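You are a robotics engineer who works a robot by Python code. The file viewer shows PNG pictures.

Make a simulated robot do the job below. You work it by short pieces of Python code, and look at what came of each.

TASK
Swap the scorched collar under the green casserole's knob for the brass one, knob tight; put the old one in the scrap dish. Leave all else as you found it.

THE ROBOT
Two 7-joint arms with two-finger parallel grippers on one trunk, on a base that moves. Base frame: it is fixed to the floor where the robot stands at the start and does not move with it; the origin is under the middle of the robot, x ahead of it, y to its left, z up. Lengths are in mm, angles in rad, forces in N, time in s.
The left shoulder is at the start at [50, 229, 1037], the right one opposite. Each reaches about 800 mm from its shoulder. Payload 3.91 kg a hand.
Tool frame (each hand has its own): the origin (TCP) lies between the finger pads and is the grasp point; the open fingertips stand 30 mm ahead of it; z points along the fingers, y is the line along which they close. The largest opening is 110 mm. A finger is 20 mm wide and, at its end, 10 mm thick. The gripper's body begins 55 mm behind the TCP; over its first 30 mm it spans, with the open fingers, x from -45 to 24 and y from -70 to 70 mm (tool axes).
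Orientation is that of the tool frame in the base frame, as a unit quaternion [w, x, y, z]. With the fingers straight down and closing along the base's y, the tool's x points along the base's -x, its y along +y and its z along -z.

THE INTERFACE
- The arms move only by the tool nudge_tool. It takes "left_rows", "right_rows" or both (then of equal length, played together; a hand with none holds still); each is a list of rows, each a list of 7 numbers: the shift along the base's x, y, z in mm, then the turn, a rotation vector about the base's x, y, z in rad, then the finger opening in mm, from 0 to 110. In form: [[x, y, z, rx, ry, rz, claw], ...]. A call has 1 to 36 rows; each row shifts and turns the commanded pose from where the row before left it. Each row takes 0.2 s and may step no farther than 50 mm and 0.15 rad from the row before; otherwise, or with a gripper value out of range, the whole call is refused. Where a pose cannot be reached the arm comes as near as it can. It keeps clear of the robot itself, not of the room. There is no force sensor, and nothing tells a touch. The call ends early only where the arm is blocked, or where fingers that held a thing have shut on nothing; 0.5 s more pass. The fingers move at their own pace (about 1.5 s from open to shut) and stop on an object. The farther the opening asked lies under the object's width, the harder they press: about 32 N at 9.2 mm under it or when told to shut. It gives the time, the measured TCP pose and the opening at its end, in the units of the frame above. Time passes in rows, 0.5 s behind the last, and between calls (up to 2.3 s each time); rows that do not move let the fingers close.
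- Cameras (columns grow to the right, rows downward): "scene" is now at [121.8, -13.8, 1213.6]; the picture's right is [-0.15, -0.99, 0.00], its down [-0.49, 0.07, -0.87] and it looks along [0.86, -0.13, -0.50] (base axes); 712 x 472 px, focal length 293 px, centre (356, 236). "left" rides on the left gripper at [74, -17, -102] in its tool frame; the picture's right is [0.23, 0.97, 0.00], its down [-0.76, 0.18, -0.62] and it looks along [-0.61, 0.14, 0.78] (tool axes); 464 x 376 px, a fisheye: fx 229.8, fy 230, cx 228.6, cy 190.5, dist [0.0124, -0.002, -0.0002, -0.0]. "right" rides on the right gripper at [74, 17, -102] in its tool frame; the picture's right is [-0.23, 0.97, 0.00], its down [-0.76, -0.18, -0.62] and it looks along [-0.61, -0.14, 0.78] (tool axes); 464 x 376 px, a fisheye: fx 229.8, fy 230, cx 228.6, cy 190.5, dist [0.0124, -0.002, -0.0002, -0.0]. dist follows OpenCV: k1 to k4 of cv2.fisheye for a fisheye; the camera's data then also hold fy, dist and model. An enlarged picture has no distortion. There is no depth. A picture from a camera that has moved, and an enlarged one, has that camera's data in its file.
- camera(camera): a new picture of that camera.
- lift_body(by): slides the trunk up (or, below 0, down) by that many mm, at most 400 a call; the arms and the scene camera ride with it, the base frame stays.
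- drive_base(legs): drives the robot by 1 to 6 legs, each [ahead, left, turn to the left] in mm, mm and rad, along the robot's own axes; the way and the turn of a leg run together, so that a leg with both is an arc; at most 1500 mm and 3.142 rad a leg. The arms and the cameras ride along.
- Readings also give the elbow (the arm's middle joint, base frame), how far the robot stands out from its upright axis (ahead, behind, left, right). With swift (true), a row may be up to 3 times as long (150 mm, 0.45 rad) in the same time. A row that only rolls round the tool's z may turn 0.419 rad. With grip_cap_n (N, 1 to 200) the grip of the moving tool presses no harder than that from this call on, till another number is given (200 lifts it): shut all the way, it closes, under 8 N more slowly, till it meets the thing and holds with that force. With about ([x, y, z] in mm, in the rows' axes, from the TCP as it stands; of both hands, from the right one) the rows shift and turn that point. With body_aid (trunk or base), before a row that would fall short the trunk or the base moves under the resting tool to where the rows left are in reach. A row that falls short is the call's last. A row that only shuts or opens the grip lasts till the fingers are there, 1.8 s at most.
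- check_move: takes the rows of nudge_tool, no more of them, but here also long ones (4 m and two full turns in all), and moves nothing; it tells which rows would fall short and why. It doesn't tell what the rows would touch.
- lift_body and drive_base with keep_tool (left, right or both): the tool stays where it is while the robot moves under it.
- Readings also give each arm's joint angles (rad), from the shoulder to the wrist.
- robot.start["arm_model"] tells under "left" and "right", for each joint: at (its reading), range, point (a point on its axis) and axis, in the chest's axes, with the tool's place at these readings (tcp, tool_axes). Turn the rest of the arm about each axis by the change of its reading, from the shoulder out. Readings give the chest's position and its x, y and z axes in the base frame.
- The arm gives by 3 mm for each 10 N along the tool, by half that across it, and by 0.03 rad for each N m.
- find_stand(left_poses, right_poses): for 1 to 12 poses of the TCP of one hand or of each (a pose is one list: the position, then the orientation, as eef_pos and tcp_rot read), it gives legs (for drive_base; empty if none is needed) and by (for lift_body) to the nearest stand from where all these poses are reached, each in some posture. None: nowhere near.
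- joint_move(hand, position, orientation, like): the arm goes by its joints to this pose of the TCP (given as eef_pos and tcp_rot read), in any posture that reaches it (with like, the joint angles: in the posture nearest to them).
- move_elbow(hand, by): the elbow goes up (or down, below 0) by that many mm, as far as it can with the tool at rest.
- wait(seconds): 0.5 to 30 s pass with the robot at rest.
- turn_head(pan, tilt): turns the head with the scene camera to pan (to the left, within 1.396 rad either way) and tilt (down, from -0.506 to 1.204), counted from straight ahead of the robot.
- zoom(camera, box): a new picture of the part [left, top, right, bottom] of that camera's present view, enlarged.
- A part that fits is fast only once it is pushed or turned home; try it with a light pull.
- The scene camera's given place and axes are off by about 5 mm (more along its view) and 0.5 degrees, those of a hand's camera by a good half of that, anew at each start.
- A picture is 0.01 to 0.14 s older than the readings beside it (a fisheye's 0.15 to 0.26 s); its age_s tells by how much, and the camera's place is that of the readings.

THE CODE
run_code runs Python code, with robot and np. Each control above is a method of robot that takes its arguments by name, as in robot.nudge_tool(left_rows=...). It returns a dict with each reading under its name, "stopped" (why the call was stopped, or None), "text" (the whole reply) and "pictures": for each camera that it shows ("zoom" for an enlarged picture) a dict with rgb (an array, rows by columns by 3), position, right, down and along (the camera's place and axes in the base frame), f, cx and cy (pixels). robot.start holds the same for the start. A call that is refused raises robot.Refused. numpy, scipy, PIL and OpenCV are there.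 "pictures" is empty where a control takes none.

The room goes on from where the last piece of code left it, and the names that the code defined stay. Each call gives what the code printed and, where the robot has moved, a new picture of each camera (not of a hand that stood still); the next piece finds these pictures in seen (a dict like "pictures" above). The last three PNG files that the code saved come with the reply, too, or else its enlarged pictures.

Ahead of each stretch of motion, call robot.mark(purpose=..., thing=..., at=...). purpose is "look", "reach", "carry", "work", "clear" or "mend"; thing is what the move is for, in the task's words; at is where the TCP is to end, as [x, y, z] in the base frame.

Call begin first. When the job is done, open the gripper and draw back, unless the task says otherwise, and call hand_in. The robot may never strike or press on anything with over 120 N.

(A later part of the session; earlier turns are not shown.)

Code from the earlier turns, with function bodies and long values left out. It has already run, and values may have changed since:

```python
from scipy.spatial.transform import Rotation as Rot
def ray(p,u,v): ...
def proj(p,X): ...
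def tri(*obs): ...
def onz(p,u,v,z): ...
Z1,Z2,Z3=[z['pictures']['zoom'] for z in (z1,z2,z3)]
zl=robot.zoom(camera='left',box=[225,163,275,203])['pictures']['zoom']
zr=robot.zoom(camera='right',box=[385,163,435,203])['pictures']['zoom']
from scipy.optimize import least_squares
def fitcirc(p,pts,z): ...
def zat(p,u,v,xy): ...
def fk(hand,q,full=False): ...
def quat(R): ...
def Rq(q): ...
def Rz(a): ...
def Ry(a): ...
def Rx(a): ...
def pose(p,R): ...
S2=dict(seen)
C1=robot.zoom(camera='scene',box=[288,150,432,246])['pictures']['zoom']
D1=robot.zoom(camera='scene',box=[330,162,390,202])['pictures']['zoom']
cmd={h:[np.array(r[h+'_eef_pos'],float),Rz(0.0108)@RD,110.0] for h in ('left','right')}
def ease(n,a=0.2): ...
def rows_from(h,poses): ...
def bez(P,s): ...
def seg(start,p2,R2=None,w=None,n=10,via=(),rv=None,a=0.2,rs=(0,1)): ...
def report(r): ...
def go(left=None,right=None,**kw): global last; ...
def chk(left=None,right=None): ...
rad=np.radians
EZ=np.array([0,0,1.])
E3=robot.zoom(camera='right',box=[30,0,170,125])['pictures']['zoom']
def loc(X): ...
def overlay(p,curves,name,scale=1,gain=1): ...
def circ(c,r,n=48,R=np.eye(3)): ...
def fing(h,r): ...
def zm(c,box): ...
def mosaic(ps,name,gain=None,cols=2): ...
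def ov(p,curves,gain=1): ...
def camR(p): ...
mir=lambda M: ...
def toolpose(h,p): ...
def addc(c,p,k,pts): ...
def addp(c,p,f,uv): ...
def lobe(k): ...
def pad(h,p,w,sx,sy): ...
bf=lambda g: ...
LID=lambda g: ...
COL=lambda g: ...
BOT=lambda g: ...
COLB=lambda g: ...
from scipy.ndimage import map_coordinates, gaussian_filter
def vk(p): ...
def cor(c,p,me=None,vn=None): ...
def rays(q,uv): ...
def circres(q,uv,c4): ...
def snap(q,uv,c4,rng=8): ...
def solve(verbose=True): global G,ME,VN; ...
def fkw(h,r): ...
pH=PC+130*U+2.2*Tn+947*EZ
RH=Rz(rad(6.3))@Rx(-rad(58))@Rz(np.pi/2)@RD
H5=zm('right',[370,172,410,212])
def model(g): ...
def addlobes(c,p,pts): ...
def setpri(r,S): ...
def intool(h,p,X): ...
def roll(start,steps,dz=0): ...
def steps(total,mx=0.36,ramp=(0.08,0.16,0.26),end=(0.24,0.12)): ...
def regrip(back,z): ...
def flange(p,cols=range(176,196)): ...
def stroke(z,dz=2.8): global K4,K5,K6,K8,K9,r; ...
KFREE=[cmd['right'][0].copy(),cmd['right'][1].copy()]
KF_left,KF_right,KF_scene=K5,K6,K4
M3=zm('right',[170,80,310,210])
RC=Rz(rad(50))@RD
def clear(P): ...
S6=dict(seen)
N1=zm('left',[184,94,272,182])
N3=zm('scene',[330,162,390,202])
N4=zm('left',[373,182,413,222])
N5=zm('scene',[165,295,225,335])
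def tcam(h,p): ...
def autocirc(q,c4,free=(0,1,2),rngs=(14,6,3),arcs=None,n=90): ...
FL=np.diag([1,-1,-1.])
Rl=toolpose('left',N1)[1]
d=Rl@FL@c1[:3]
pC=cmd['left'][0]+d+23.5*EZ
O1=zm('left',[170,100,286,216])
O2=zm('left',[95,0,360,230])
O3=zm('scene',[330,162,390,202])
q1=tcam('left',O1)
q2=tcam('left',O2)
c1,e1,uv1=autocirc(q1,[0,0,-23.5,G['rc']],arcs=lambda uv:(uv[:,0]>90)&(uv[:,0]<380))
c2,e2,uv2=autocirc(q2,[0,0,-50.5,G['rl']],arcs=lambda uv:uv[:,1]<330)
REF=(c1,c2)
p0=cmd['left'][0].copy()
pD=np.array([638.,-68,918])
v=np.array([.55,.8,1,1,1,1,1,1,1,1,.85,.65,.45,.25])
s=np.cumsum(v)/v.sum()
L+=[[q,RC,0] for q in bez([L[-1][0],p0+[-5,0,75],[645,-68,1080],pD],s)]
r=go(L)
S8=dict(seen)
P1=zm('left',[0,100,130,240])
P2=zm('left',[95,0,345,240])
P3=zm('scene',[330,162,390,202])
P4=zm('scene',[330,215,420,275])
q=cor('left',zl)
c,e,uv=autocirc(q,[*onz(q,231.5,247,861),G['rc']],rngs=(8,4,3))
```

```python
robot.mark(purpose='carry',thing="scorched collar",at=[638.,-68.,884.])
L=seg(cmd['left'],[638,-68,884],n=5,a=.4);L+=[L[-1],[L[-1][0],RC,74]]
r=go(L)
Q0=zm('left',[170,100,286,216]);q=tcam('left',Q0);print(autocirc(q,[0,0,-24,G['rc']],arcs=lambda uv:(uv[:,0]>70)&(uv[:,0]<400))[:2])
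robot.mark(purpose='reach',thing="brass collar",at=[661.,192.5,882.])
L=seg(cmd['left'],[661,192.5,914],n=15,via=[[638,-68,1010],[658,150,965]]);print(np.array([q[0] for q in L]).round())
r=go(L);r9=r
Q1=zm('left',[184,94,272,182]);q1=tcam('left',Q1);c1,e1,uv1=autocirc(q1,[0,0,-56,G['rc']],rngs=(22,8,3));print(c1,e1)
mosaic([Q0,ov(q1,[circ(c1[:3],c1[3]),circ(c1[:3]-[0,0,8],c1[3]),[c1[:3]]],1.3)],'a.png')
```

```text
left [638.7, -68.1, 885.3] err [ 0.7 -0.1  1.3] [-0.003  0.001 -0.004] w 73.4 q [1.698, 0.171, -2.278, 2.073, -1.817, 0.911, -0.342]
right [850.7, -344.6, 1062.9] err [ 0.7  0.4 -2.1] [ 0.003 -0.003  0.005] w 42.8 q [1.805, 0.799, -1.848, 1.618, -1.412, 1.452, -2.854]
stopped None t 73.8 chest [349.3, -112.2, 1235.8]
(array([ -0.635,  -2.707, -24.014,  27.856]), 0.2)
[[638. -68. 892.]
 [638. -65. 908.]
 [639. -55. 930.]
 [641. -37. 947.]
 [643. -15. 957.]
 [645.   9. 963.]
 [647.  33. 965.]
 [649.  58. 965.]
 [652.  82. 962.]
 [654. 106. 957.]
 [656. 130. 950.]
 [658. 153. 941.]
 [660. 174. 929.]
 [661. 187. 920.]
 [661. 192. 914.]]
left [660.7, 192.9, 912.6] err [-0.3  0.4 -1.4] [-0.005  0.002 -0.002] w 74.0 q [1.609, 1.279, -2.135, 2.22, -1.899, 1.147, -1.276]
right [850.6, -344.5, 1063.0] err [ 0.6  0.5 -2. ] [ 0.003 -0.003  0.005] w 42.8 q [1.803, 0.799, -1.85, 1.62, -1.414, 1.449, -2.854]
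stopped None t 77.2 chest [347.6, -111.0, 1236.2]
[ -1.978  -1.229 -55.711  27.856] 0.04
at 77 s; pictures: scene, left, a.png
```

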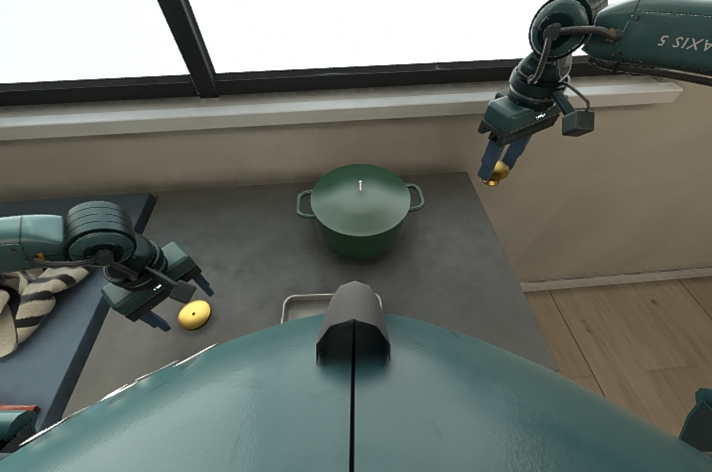

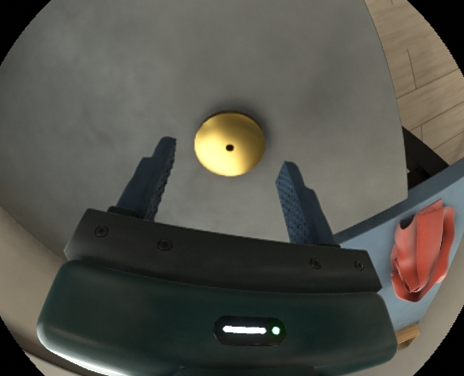

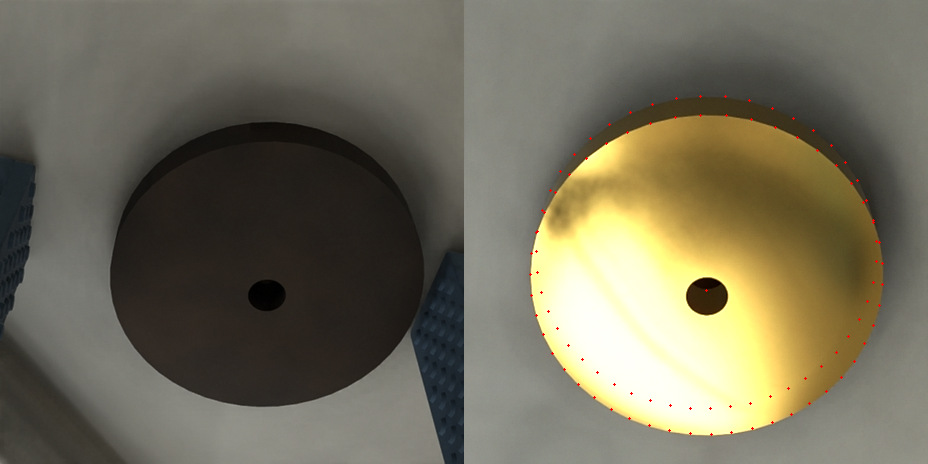

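```python
Rl=toolpose('left',Q1)[1];print(Rot.from_matrix(Rl@RC.T).as_rotvec()*1000)
d=Rl@FL@c1[:3];print(d)
pB=cmd['left'][0]+d+23.8*EZ;print(pB)
L=seg(cmd['left'],pB,RC,n=6,w=70);L+=[L[-1],[pB,RC,0]]
robot.mark(purpose='reach',thing="brass collar",at=[float(x) for x in pB])
r=go(L)
Q2=zm('left',[170,100,286,216]);q1=tcam('left',Q2)
cb,e1,uv1=autocirc(q1,[0,0,-23.8,G['rc']],arcs=lambda uv:(uv[:,0]>90)&(uv[:,0]<380));print(cb,e1)
mosaic([ov(q1,[circ(cb[:3],cb[3]),circ(cb[:3]-[0,0,8],cb[3]),[cb[:3]]],1.3)],'a.png',cols=1)
```

```text
[-4.246  0.602 -2.259]
[  0.301   2.068 -55.721]
[661.301 194.568 882.079]
left [661.8, 195.6, 883.0] err [0.5 1.  0.9] [-0.005 -0.004 -0.001] w 54.3 q [1.529, 1.241, -2.154, 2.161, -1.963, 1.068, -1.257]
right [850.6, -344.5, 1062.9] err [ 0.6  0.5 -2.1] [ 0.003 -0.003  0.005] w 42.8 q [1.803, 0.799, -1.85, 1.62, -1.412, 1.449, -2.854]
stopped None t 79.7 chest [347.6, -111.0, 1236.2]
[  1.629   0.228 -24.113  27.856] 0.04
at 80 s; pictures: scene, left, a.png
```

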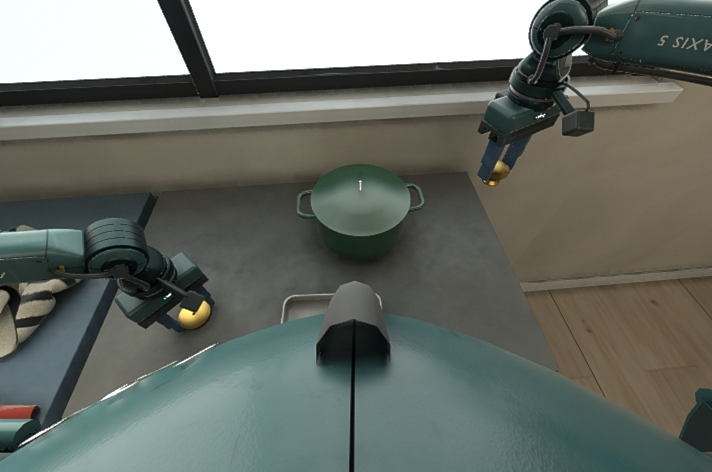

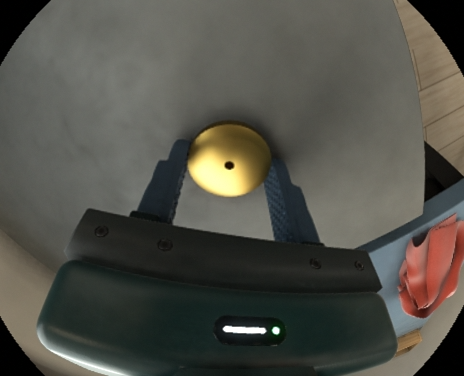

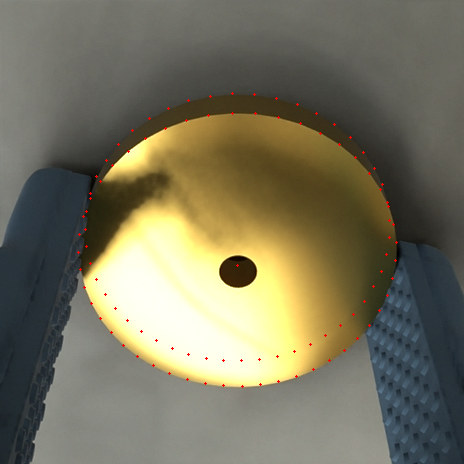

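```python
pS=pC-RC@FL@(cb[:3]-REF[0][:3]);print(pS)
L=seg(cmd['left'],pS+25.5*EZ,n=19,via=[pB+[0,0,190],pS+[-10,15,105]],a=.25);print(np.array([q[0] for q in L]).round(),clear(L))
robot.mark(purpose='carry',thing="brass collar",at=[float(x) for x in pS])
r=go(L)
def align():
    global T1,T2,T3,cb,cl
    T1=zm('left',[170,100,286,216]);T2=zm('left',[105,0,352,225]);T3=zm('scene',[330,158,390,198])
    q1=tcam('left',T1);q2=tcam('left',T2)
    cb,e1,_=autocirc(q1,cb,arcs=lambda uv:(uv[:,0]>90)&(uv[:,0]<380))
    cl,e2,_=autocirc(q2,[cb[0],0,947.6-cmd['left'][0][2],G['rl']],arcs=lambda uv:(uv[:,1]<320)|((uv[:,0]>160)&(uv[:,0]<290)));print(cb,e1,cl,e2)
    Rl=toolpose('left',T1)[1];print('tilt',Rot.from_matrix(Rl@RC.T).as_rotvec()*1000)
    d=Rl@FL@(cl[:3]-cb[:3]);d0=toolpose('left',O1)[1]@FL@(REF[1][:3]-REF[0][:3]);print('hand cam: move by',d-d0,'raw',d,d0)
    q=cor('scene',T3);zc=974.5-(d-d0)[2]
    cs,e3,_=autocirc(q,[876,-112.5,zc,G['rc']],free=(0,1),arcs=lambda uv:(uv[:,0]>310)&((uv[:,0]<420)|(uv[:,1]>200)))
    print('scene collar',cs,e3)
    mosaic([ov(q1,[circ(cb[:3],cb[3])],1.3),ov(q2,[circ(cl[:3],cl[3])],1.8)],'a.png');mosaic([ov(q,[circ(cs[:3],cs[3])])],'b.png',cols=1)
    T4=zm('scene',[288,150,432,246]);q=cor('scene',T4);print('scene lid',autocirc(q,[876,-112.5,G['zl'],G['rl']],free=(0,1),arcs=lambda uv:uv[:,1]>110)[:2])
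    return d-d0
dd=align()
q=cor('scene',C1);print('ref lid',autocirc(q,[876,-112.5,G['zl'],G['rl']],free=(0,1),arcs=lambda uv:uv[:,1]>110)[:2]);q=cor('scene',D1);print('ref collar',autocirc(q,[876,-112.5,G['zc'],G['rc']],free=(0,1),rngs=(6,3),arcs=lambda uv:uv[:,1]>240)[:2])
```

```text
[ 877.608 -111.391  998.627]
[[ 661.  194.  890.]
 [ 662.  193.  904.]
 [ 665.  189.  924.]
 [ 671.  181.  949.]
 [ 681.  166.  975.]
 [ 694.  148.  996.]
 [ 709.  128. 1014.]
 [ 724.  106. 1029.]
 [ 741.   83. 1041.]
 [ 757.   59. 1050.]
 [ 775.   34. 1058.]
 [ 792.   10. 1062.]
 [ 810.  -15. 1065.]
 [ 828.  -41. 1064.]
 [ 845.  -66. 1060.]
 [ 860.  -87. 1053.]
 [ 871. -102. 1042.]
 [ 876. -109. 1031.]
 [ 878. -111. 1024.]] 19.127295028020626
left [878.4, -111.3, 1025.3] err [0.8 0.1 1.2] [-0.005 -0.004 -0.001] w 54.3 q [1.656, 0.096, -1.794, 1.15, -1.405, 1.403, -1.25]
right [850.9, -344.3, 1062.6] err [ 0.9  0.7 -2.4] [ 0.003 -0.003  0.005] w 42.8 q [1.801, 0.798, -1.852, 1.618, -1.414, 1.447, -2.854]
stopped None t 83.9 chest [348.8, -110.4, 1237.9]
[  1.66    0.259 -23.983  27.856] 0.03 [  1.181  -0.244 -77.709 100.419] 0.09
tilt [-3.095 -3.814 -2.099]
hand cam: move by [  0.462   0.567 -26.755] raw [  0.129   0.523 -53.728] [ -0.333  -0.043 -26.972]
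scene collar [ 876.218 -112.88  1001.255   27.856] 0.07
scene lid (array([ 876.626, -112.601,  947.827,  100.419]), 0.1)
ref lid (array([ 876.358, -112.281,  947.827,  100.419]), 0.09)
ref collar (array([ 876.497, -112.288,  974.538,   27.856]), 0.03)
at 84 s; pictures: scene, left, a.png, b.png
```

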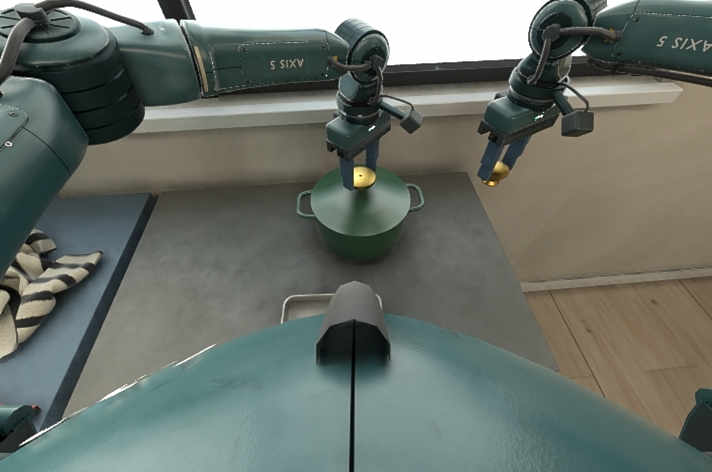

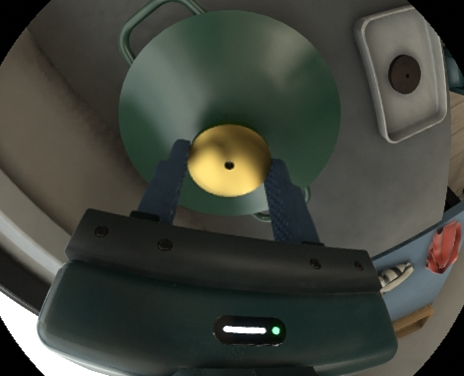

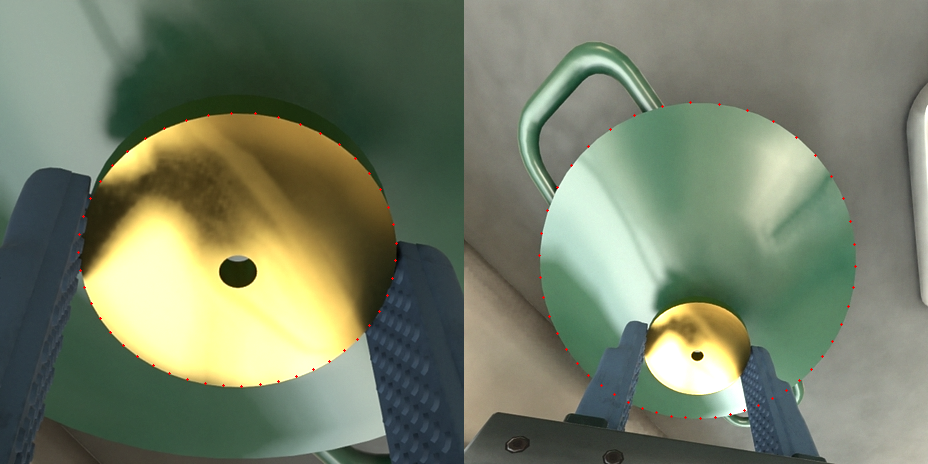

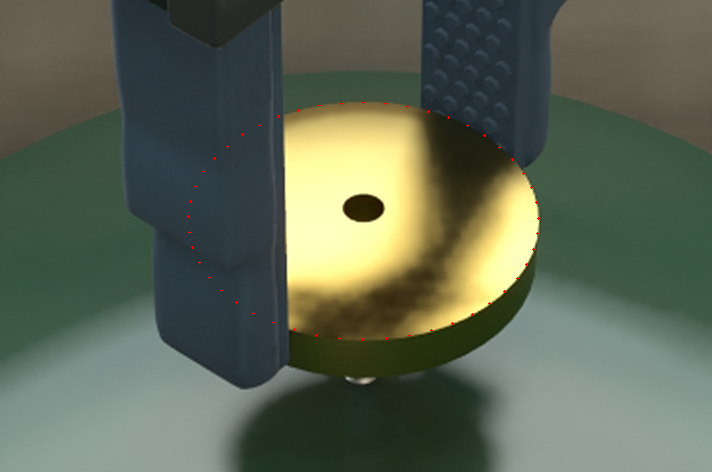

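```python
p=cmd['left'][0]+[.5,.4,0];zseat=p[2]+dd[2]
r=go([[p-EZ*z,RC,0] for z in (2,5,8,11,13)])
dd=align()
```

```text
left [878.0, -110.6, 1011.7] err [-0.1  0.4  0.6] [-0.005 -0.003 -0.004] w 54.3 q [1.634, 0.094, -1.805, 1.143, -1.415, 1.386, -1.255]
right [850.5, -344.6, 1062.8] err [ 0.5  0.4 -2.2] [ 0.005 -0.005  0.005] w 42.8 q [1.801, 0.798, -1.852, 1.618, -1.414, 1.447, -2.854]
stopped None t 85.2 chest [348.3, -110.6, 1237.9]
[  1.655   0.258 -24.011  27.856] 0.01 [  1.831  -0.448 -65.354 100.419] 0.09
tilt [-5.275 -0.738 -1.969]
hand cam: move by [ -0.29    0.145 -14.372] raw [ -0.624   0.102 -41.344] [ -0.333  -0.043 -26.972]
scene collar [ 876.932 -112.26   988.872   27.856] 0.04
scene lid (array([ 876.603, -112.539,  947.827,  100.419]), 0.09)
at 85 s; pictures: scene, left, a.png, b.png
```

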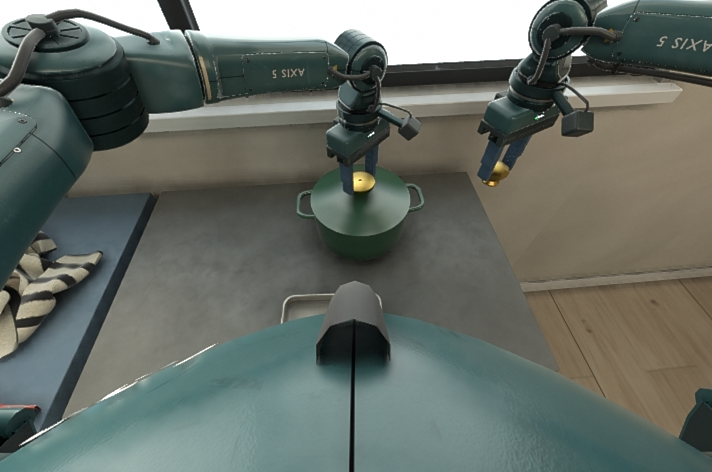

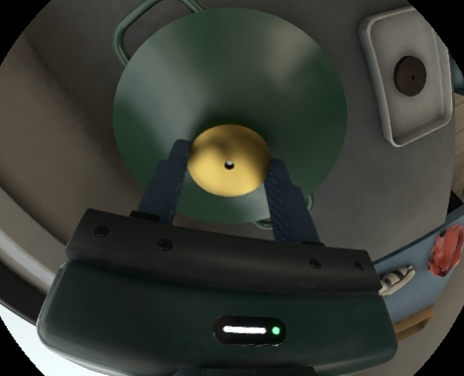

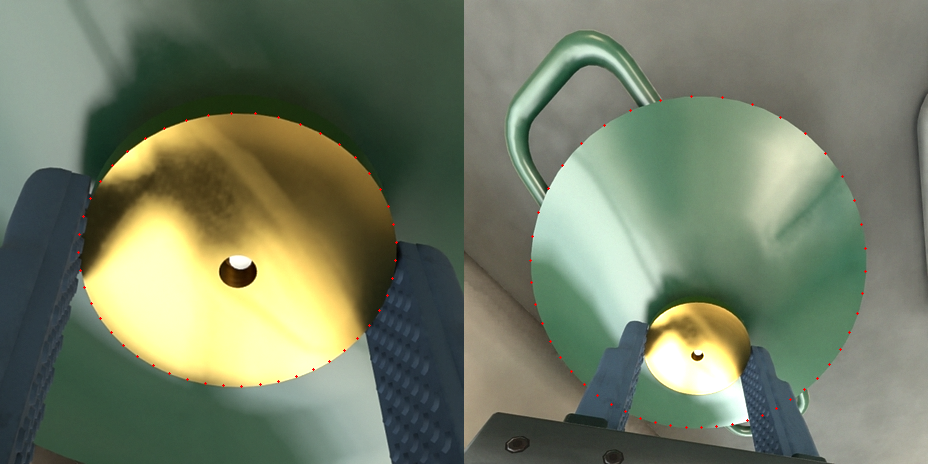

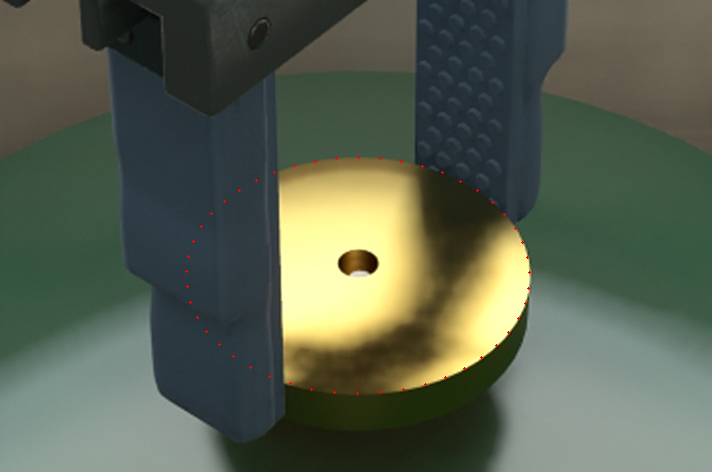

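```python
p=cmd['left'][0]+[-.3,0,0]
L=[[p-EZ*z,RC,0] for z in (3,7,11,13.5,14.8)]
r=go(L)
dd=align()
if abs(dd[2])<1.2:
    robot.mark(purpose='clear',thing="brass collar",at=[float(x) for x in cmd['left'][0]])
    r=go([[cmd['left'][0],RC,94]])
    T5=zm('scene',[330,162,390,202]);mosaic([N3,T5],'b.png',cols=1)
```

```text
left [878.2, -111.2, 1000.3] err [ 0.4 -0.2  4. ] [-0.007 -0.003 -0.002] w 54.3 q [1.613, 0.091, -1.815, 1.141, -1.431, 1.363, -1.251]
right [850.7, -344.5, 1062.8] err [ 0.7  0.5 -2.2] [ 0.005 -0.005  0.005] w 42.8 q [1.801, 0.798, -1.852, 1.618, -1.414, 1.447, -2.854]
stopped None t 86.3 chest [348.5, -110.5, 1237.9]
[  1.635   0.244 -24.064  27.856] 0.04 [  2.038  -0.284 -51.674 100.419] 0.09
tilt [-5.462 -5.037 -2.803]
hand cam: move by [-0.192 -0.074 -0.64 ] raw [ -0.525  -0.118 -27.613] [ -0.333  -0.043 -26.972]
scene collar [ 876.849 -112.386  975.14    27.856] 0.07
scene lid (array([ 876.566, -112.636,  947.827,  100.419]), 0.09)
left [876.7, -108.7, 996.5] err [-1.1  2.3  0.2] [-0.007 -0.003 -0.002] w 94.5 q [1.609, 0.094, -1.817, 1.143, -1.435, 1.36, -1.251]
right [850.9, -344.4, 1062.6] err [ 0.9  0.6 -2.4] [ 0.003 -0.003  0.005] w 42.8 q [1.801, 0.798, -1.852, 1.618, -1.414, 1.447, -2.854]
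stopped None t 87.3 chest [348.7, -110.4, 1237.8]
at 87 s; pictures: scene, left, a.png, b.png
```

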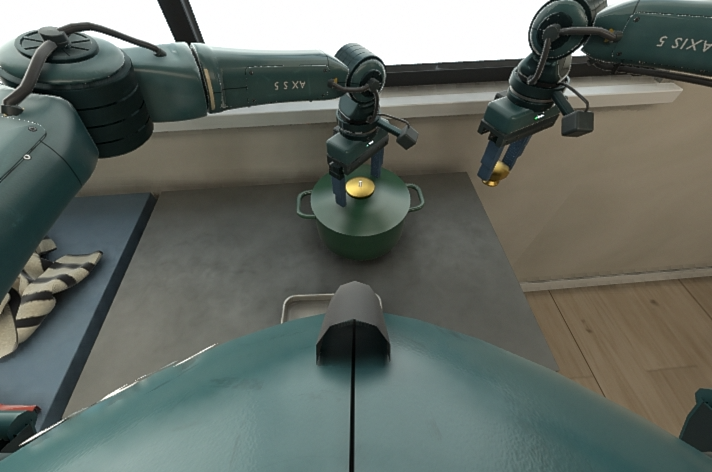

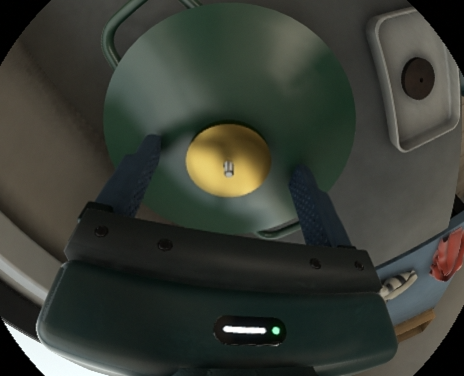

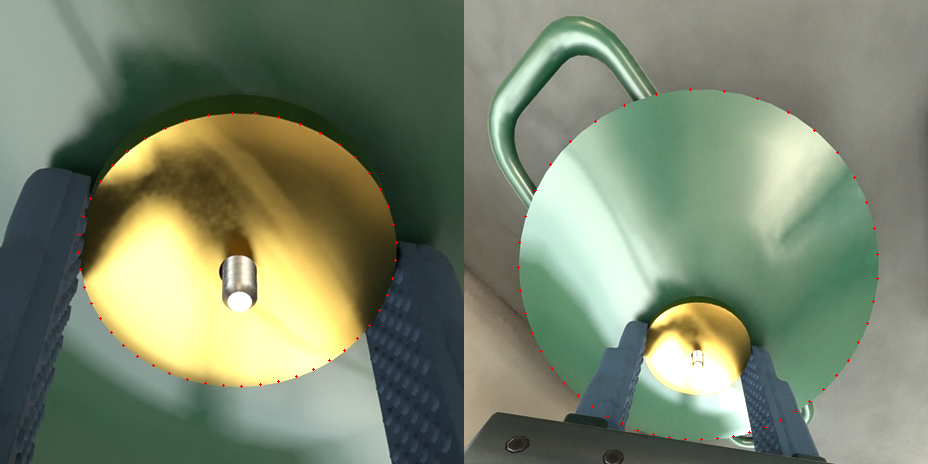

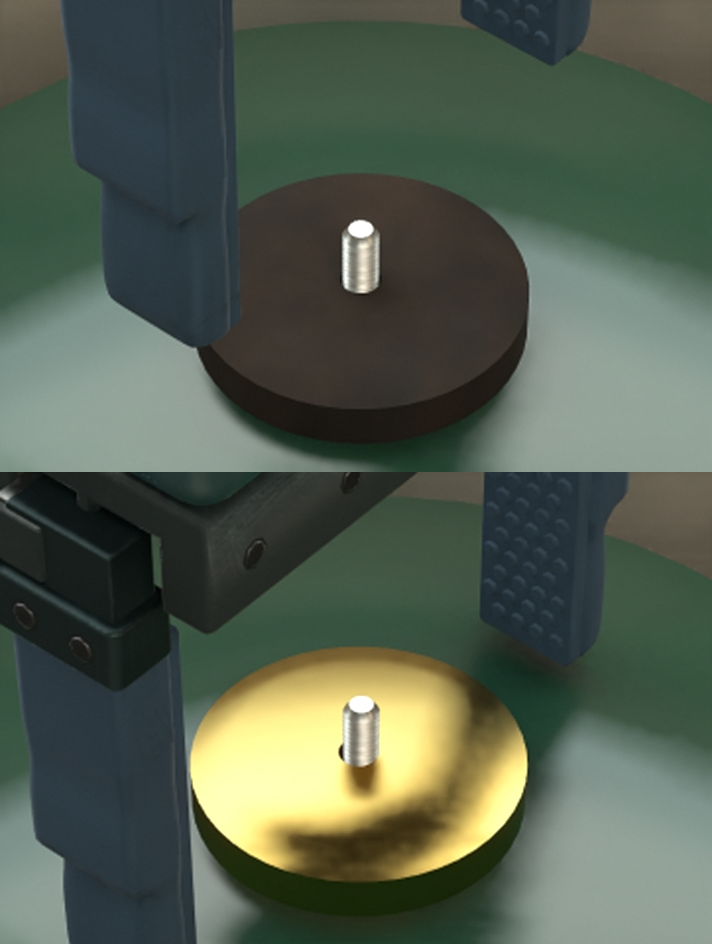

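```python
p0=cmd['left'][0].copy()
L=seg(cmd['left'],pH,RH,n=17,via=[p0+[0,0,75],[868,-20,1060],pH-75*RH[:,2]],rs=(.1,.9),a=.25);L+=[L[-1],[pH,RH,60]]
print(np.array([q[0] for q in L]).round(),[round(clear([q])) for q in L])
R=[list(cmd['right'])]*8+seg(cmd['right'],KFREE[0]+[-.3,-.6,16],n=14,via=[[872,-140,1085]],a=.3)
chk(L+[L[-1]]*3,R)
```

```text
[[ 878. -111. 1001.]
 [ 878. -110. 1010.]
 [ 877. -106. 1022.]
 [ 876.  -95. 1034.]
 [ 874.  -80. 1042.]
 [ 872.  -63. 1043.]
 [ 871.  -46. 1041.]
 [ 869.  -29. 1037.]
 [ 867.  -13. 1030.]
 [ 865.    2. 1021.]
 [ 864.   15. 1011.]
 [ 862.   27.  998.]
 [ 861.   34.  983.]
 [ 861.   34.  966.]
 [ 862.   27.  955.]
 [ 863.   21.  950.]
 [ 863.   17.  947.]
 [ 863.   17.  947.]
 [ 863.   17.  947.]] [3, 12, 23, 36, 43, 48, 51, 52, 45, 38, 32, 26, 26, 24, 18, 12, 8, 8, 2]
left_rows 22 max step 17.2 0.114
right_rows 22 max step 22.1 0.0
every row is in reach
at 87 s; pictures: scene
```

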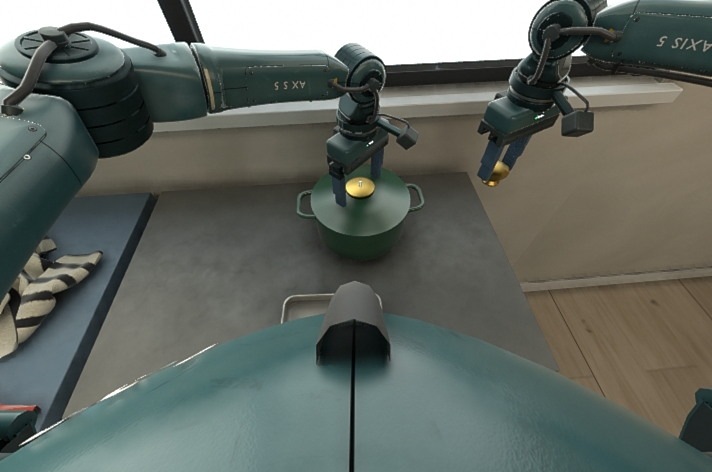

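```python
pH2=pH+[-.5,.5,0]
L=seg(cmd['left'],pH2,RH,n=17,via=[p0+[0,0,75],[868,-20,1060],pH-75*RH[:,2]],rs=(.1,.85),a=.25,w=102);L+=[L[-1],[pH2,RH,60]]
robot.mark(purpose='carry',thing="green casserole's knob",at=[float(x) for x in KFREE[0]])
r=go(L,R)
U1=zm('scene',[330,162,390,202]);U2=zm('left',[210,0,305,65]);U3=zm('right',[170,110,310,240]);U4=zm('right',[110,0,350,215])
mosaic([KF_left,U2,KF_right,U3],'a.png',[1.6,1.6,3,3]);mosaic([KF_scene,U1],'b.png',cols=1)
```

```text
left [863.5, 17.9, 946.9] err [ 0.8  0.2 -0.1] [-0.    -0.002 -0.   ] w 76.6 q [1.075, 0.798, -1.421, 1.407, -0.834, 0.824, -1.407]
right [876.2, -112.7, 1033.0] err [ 0.3  0.2 -2.4] [ 0.003 -0.003  0.005] w 42.8 q [1.679, 0.138, -1.798, 1.196, -1.391, 1.408, -2.611]
stopped None t 92.1 chest [348.7, -110.2, 1237.9]
at 92 s; pictures: scene, right, left, a.png, b.png
```

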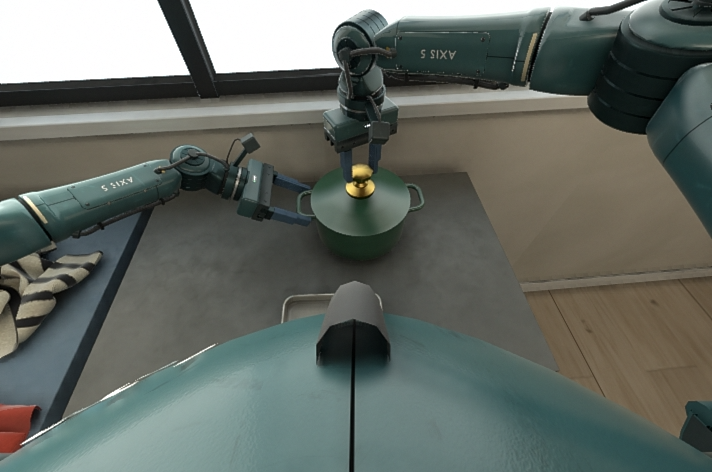

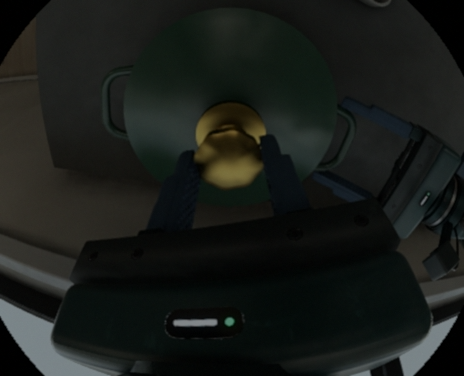

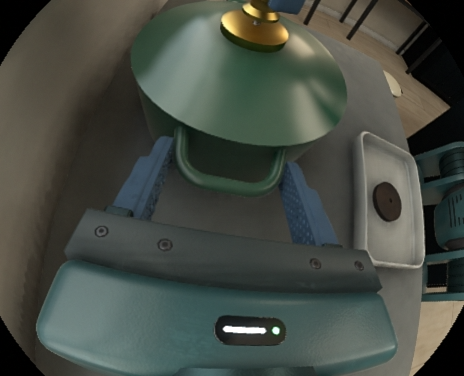

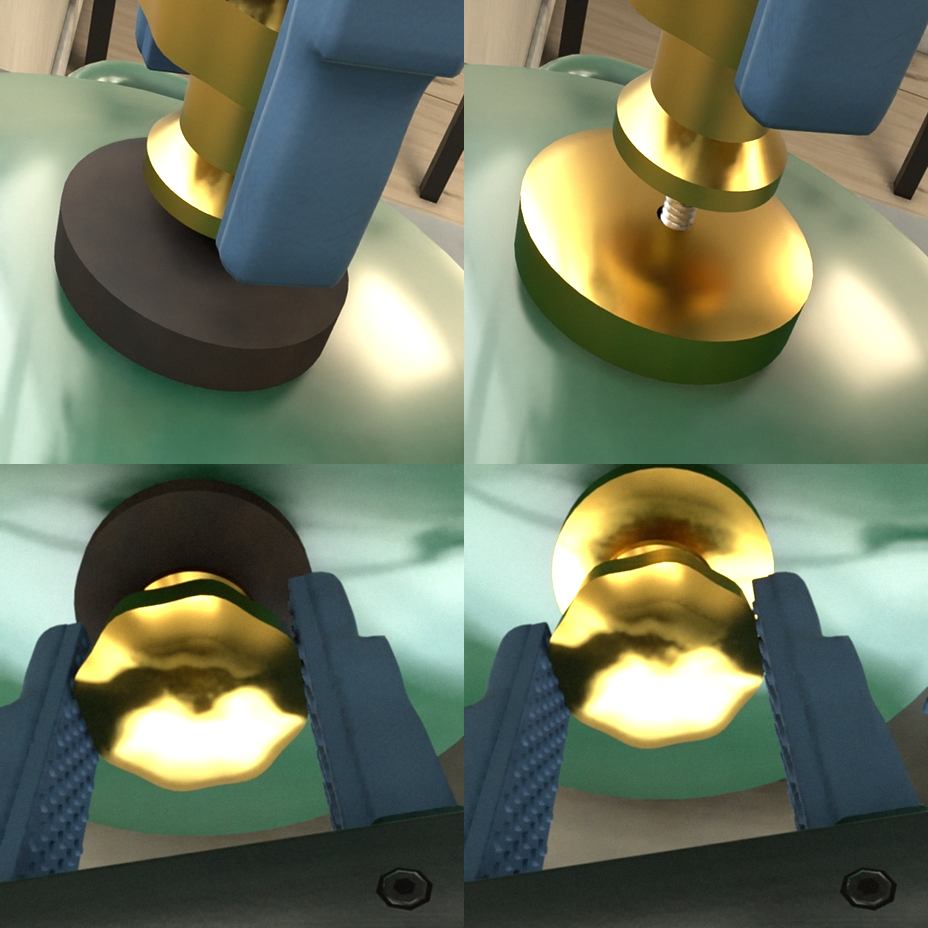

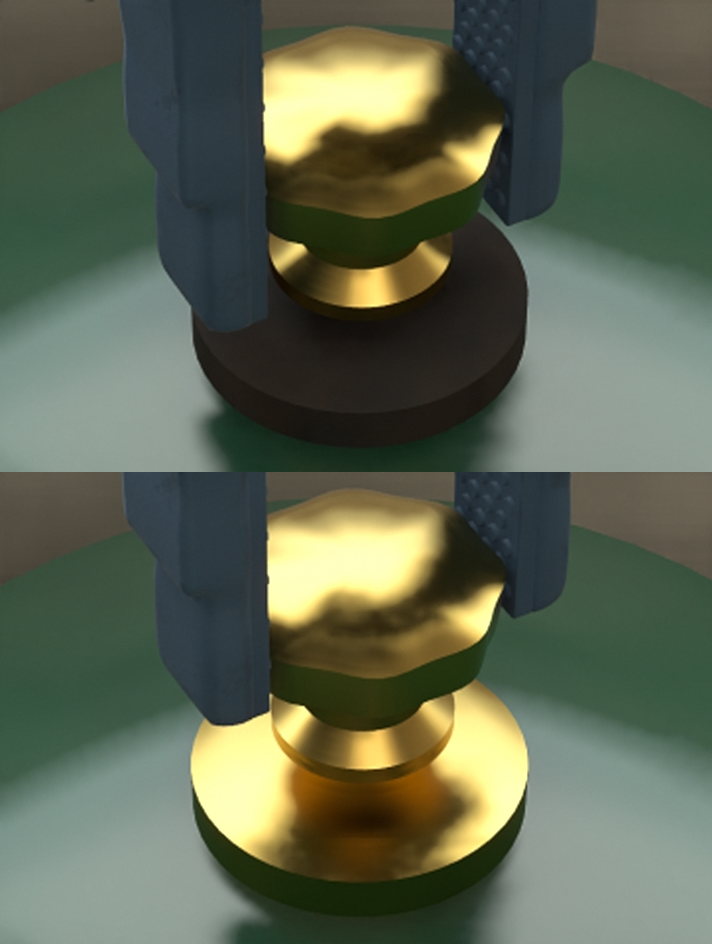

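```python
U5=zm('right',[170,80,310,210])
def knobpose(p,pts):
    q=tcam('right',p)
    def f(x):
        R=Rot.from_rotvec([x[4],x[5],0]).as_matrix();a=x[3]+np.arange(8)*np.pi/4
        X=x[:3]+(R@np.stack([G['rk']*np.cos(a),G['rk']*np.sin(a),0*a])).T;P=proj(q,X)
        return np.concatenate([P[np.linalg.norm(P-a,axis=1).argmin()]-a for a in np.array(pts,float)])
    s=least_squares(f,[0,0,-14,np.pi/8,0,0]);return s.x,np.abs(s.fun).max()
print(knobpose(KF_right,[(207,131),(124,147),(75,217),(99,290),(175,327),(256,313),(306,252),(288,170)]))
print(knobpose(U3,[(205,97),(130,112),(85,178),(106,249),(176,284),(251,272),(298,211),(279,134)]))
# flange top edge in scene and left camera
RF=14.8
def flangefit(ps,pl,z0):
    qs,ql=cor('scene',ps),cor('left',pl)
    a,e,uv=autocirc(qs,[876,-112.5,z0,RF],free=(0,1,3),rngs=(7,4,2),arcs=lambda uv:uv[:,1]>uv[:,1].mean()-5,n=60);
    b,e2,uv2=autocirc(ql,[876,-112.5,z0,RF],free=(0,2,3),rngs=(9,4,2),arcs=lambda uv:(uv[:,1]-uv[:,1].mean())>0.35*(uv[:,0]-uv[:,0].mean()),n=60)
    print('flange scene',a,e,'left',b,e2)
    c,e,_=autocirc(qs,[876,-112.5,974.5,G['rc']],free=(0,1),rngs=(9,4,2),arcs=lambda uv:uv[:,1]>280)
    d,e2,_=autocirc(ql,[876,-112.5,974.5,G['rc']],free=(0,2),rngs=(14,6,2),arcs=lambda uv:(uv[:,1]-uv[:,1].mean())>0.35*(uv[:,0]-uv[:,0].mean())-40)
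    print('collar scene',c,e,'left',d,e2)
    mosaic([ov(ql,[circ(b[:3],b[3]),circ(d[:3],d[3]),[d[:3]+[0,0,1.5]]],1.4),ov(qs,[circ(a[:3],a[3]),circ(c[:3],c[3])])],'b.png')
flangefit(U1,U2,988)
mosaic([M3,U5],'a.png',[3,3])
```

```text
(array([-1.367,  0.841, -9.537,  0.405,  0.005,  0.108]), np.float64(5.447872777851728))
(array([ -1.785,   1.021, -25.084,   0.408,  -0.001,   0.135]), np.float64(5.077516264369365))
flange scene [ 876.165 -112.555  988.      14.987] 0.03 left [ 877.121 -112.5    988.122   14.818] 0.03
collar scene [ 877.208 -112.15   974.5     27.856] 0.04 left [ 877.726 -112.5    976.186   27.856] 0.03
at 92 s; pictures: b.png, a.png
```

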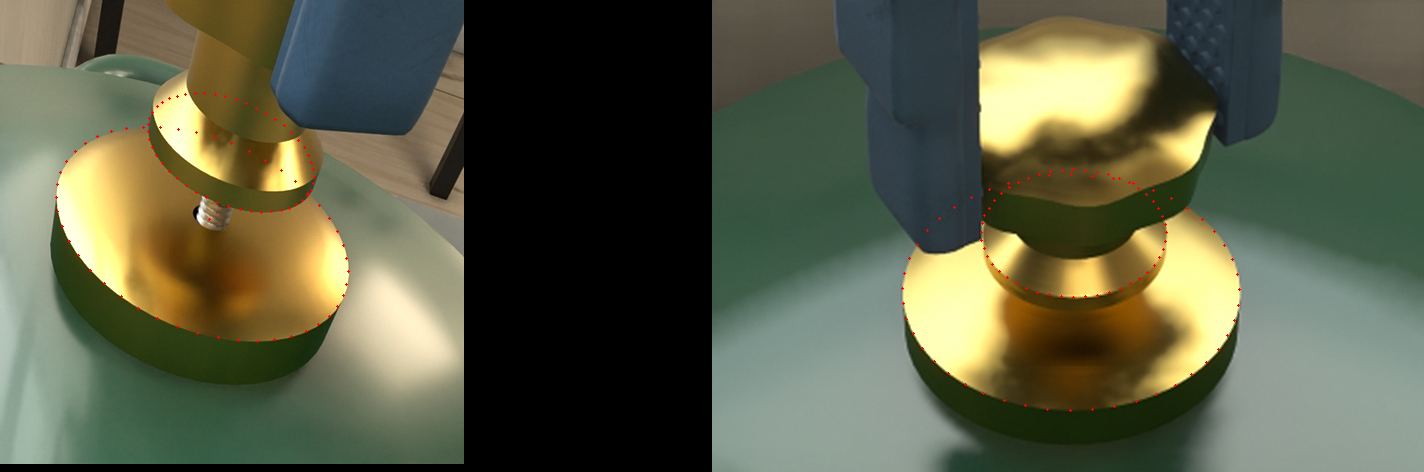

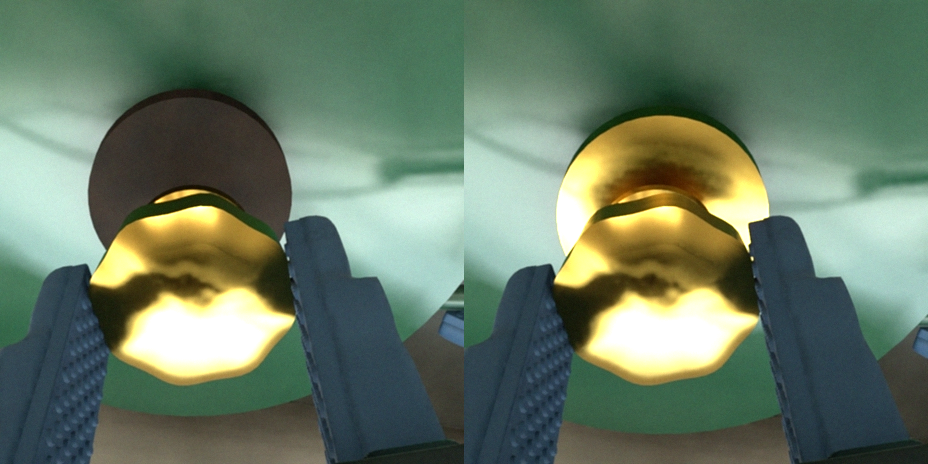

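```python
p=cmd['right'][0]+[.2,0,0]
robot.mark(purpose='carry',thing="green casserole's knob",at=[float(x) for x in p-8.5*EZ])
r=go(right=[[p-EZ*z,cmd['right'][1],0] for z in (1.5,3.5,5.5,7.2,8.5)])
def look(z0):
    global U1,U2,U3
    U1=zm('scene',[330,162,390,202]);U2=zm('left',[210,0,305,65]);U3=zm('right',[170,110,310,240])
    qs=cor('scene',U1)
    mosaic([U2,U3],'a.png',[1.4,2.5]);mosaic([U1],'b.png',cols=1);print('flange row',flange(U2))
look(982)
```

```text
left [863.5, 18.0, 946.9] err [ 0.8  0.3 -0.1] [ 0.001 -0.002  0.003] w 76.5 q [1.075, 0.798, -1.422, 1.403, -0.834, 0.822, -1.408]
right [875.8, -112.8, 1030.7] err [-0.3  0.1  3.8] [ 0.005 -0.005  0.003] w 42.8 q [1.672, 0.138, -1.801, 1.196, -1.398, 1.403, -2.609]
stopped None t 93.2 chest [347.5, -111.4, 1238.3]
flange row 209.55
at 93 s; pictures: scene, right, a.png, b.png
```

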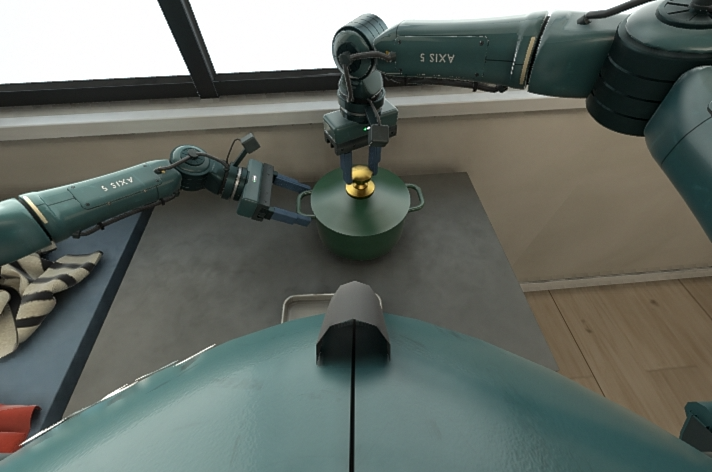

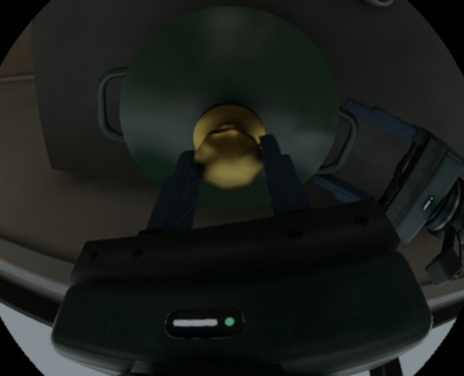

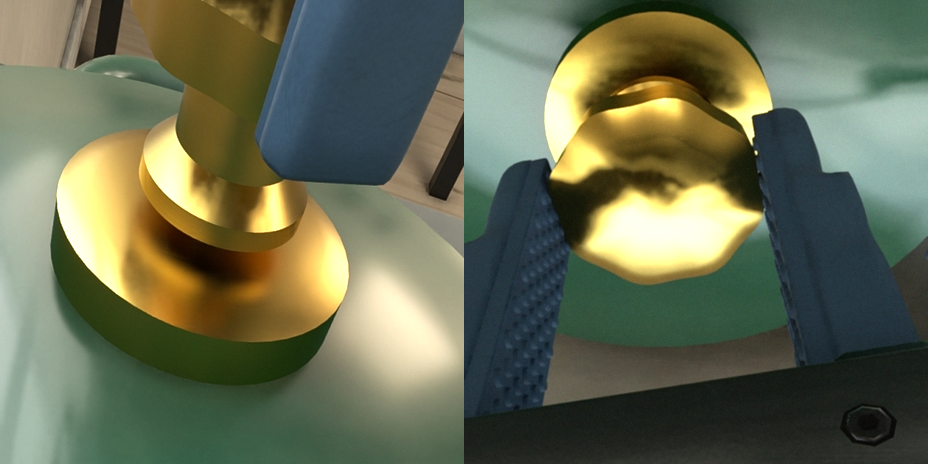

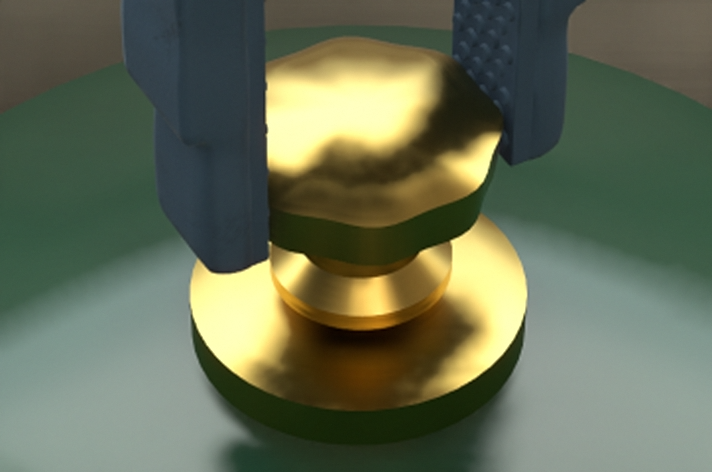

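```python
def gap(p):
    g=gaussian_filter(p['rgb'].astype(float)[...,0],1.2)
    def edge(cols,a,b):
        pr=g[a:b,cols].mean(1);d=pr[:-2]-pr[2:];i=d.argmax();w=np.clip(d[i-3:i+4],0,None);return a+1+i+(w*np.arange(-3,4)).sum()/w.sum()
    return edge(slice(350,370),395,425)-max(edge(slice(c,c+6),205,255) for c in range(310,420,3))
print('before',gap(U1))
robot.mark(purpose='work',thing="green casserole's knob",at=[float(x) for x in cmd['right'][0]])
r=go(right=roll(cmd['right'],steps(-rad(315),mx=.36),dz=0))
look(981);print('after',gap(U1))
```

```text
before 183.40571826328252
left [863.4, 18.1, 947.0] err [0.7 0.4 0. ] [ 0.001 -0.002  0.003] w 76.5 q [1.096, 0.801, -1.452, 1.407, -0.81, 0.813, -1.419]
right [876.4, -113.5, 1030.0] err [ 0.3 -0.6  3.1] [-0.002 -0.001  0.008] w 42.8 q [1.934, 0.002, -2.271, 1.187, -0.913, 1.133, 2.754]
stopped None t 97.2 chest [346.9, -110.9, 1238.0]
flange row 221.3
Traceback (most recent call last):
  File "code44", line 10, in <module>
    look(981);print('after',gap(U1))
                            ~~~^^^^
  File "code44", line 6, in gap
    return edge(slice(350,370),395,425)-max(edge(slice(c,c+6),205,255) for c in range(310,420,3))
                                        ~~~^^^^^^^^^^^^^^^^^^^^^^^^^^^^^^^^^^^^^^^^^^^^^^^^^^^^^^
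  File "code44", line 6, in <genexpr>
    return edge(slice(350,370),395,425)-max(edge(slice(c,c+6),205,255) for c in range(310,420,3))
                                            ~~~~^^^^^^^^^^^^^^^^^^^^^^
  File "code44", line 5, in edge
    pr=g[a:b,cols].mean(1);d=pr[:-2]-pr[2:];i=d.argmax();w=np.clip(d[i-3:i+4],0,None);return a+1+i+(w*np.arange(-3,4)).sum()/w.sum()
                                                                                                    ~^~~~~~~~~~~~~~~~
ValueError: operands could not be broadcast together with shapes (6,) (7,)
at 97 s; pictures: scene, right, a.png, b.png
```

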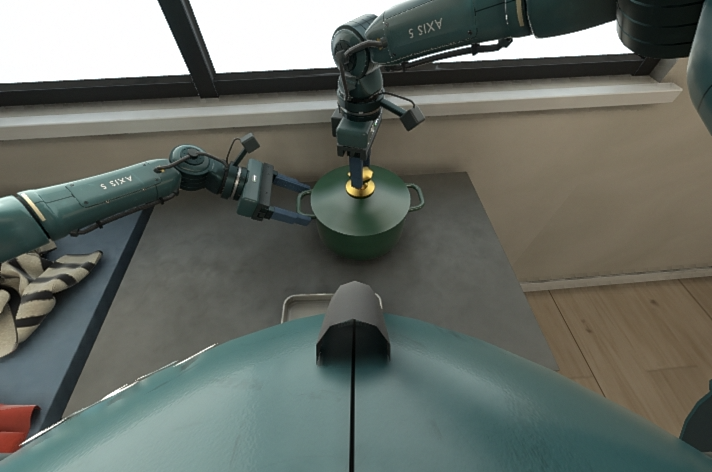

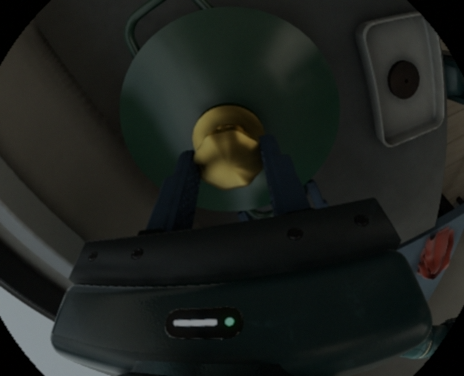

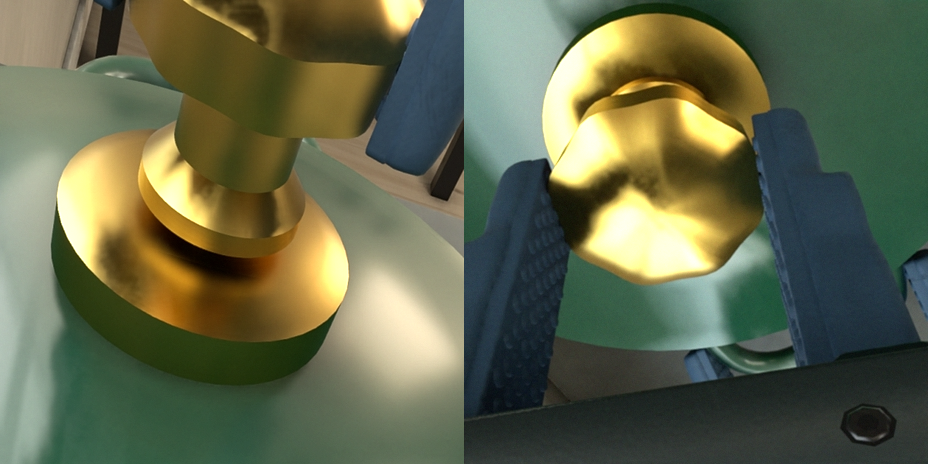

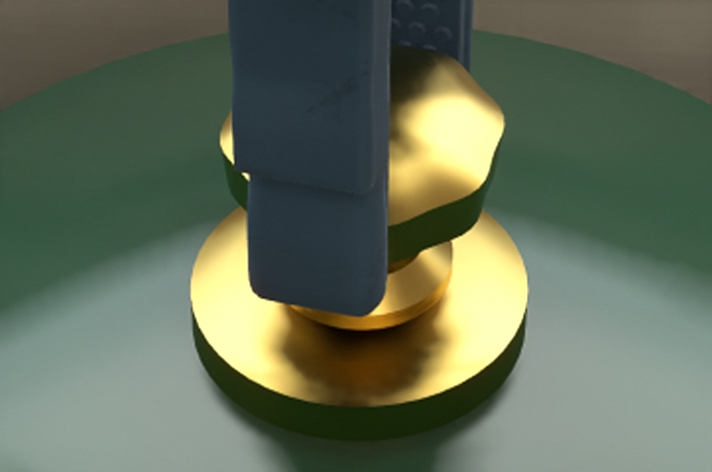

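```python
def tight(z,turn=315,st=None):
    global r
    try: r=go(right=regrip(rad(turn),z))
    except robot.Refused as e:
        print(e);p,R,w=cmd['right'];P=[[p,R,56]];P+=roll(P[-1],[.1,.14,.14],dz=z-p[2]);P+=roll(P[-1],steps(rad(turn)-.38,mx=.41,ramp=(.3,),end=(.3,.15)));P+=[P[-1],[P[-1][0],P[-1][1],0]];r=go(right=P)
    assert 41<r['right_width']<44.5
    r=go(right=roll(cmd['right'],st or steps(-rad(turn),mx=.4),dz=-1.0))
    look(0)
tight(1017.0)
```

```text
left [863.5, 18.2, 947.1] err [0.8 0.5 0.1] [-0.    -0.002 -0.   ] w 76.4 q [1.093, 0.799, -1.45, 1.405, -0.808, 0.813, -1.422]
right [876.4, -112.8, 1016.7] err [ 0.3  0.1 -0.3] [0.004 0.001 0.005] w 42.8 q [1.655, 0.134, -1.822, 1.192, -1.401, 1.377, -2.609]
stopped None t 102.3 chest [348.4, -111.2, 1237.9]
left [863.5, 18.2, 947.1] err [0.8 0.5 0.1] [-0.    -0.002 -0.   ] w 76.4 q [1.094, 0.799, -1.45, 1.403, -0.808, 0.815, -1.422]
right [875.6, -111.4, 1014.3] err [-0.5  1.5 -1.7] [ 0.     0.003 -0.   ] w 42.8 q [1.888, 0.01, -2.246, 1.182, -0.963, 1.129, 2.78]
stopped None t 106.1 chest [348.0, -111.3, 1237.8]
flange row 247.05
at 106 s; pictures: scene, right, a.png, b.png
```

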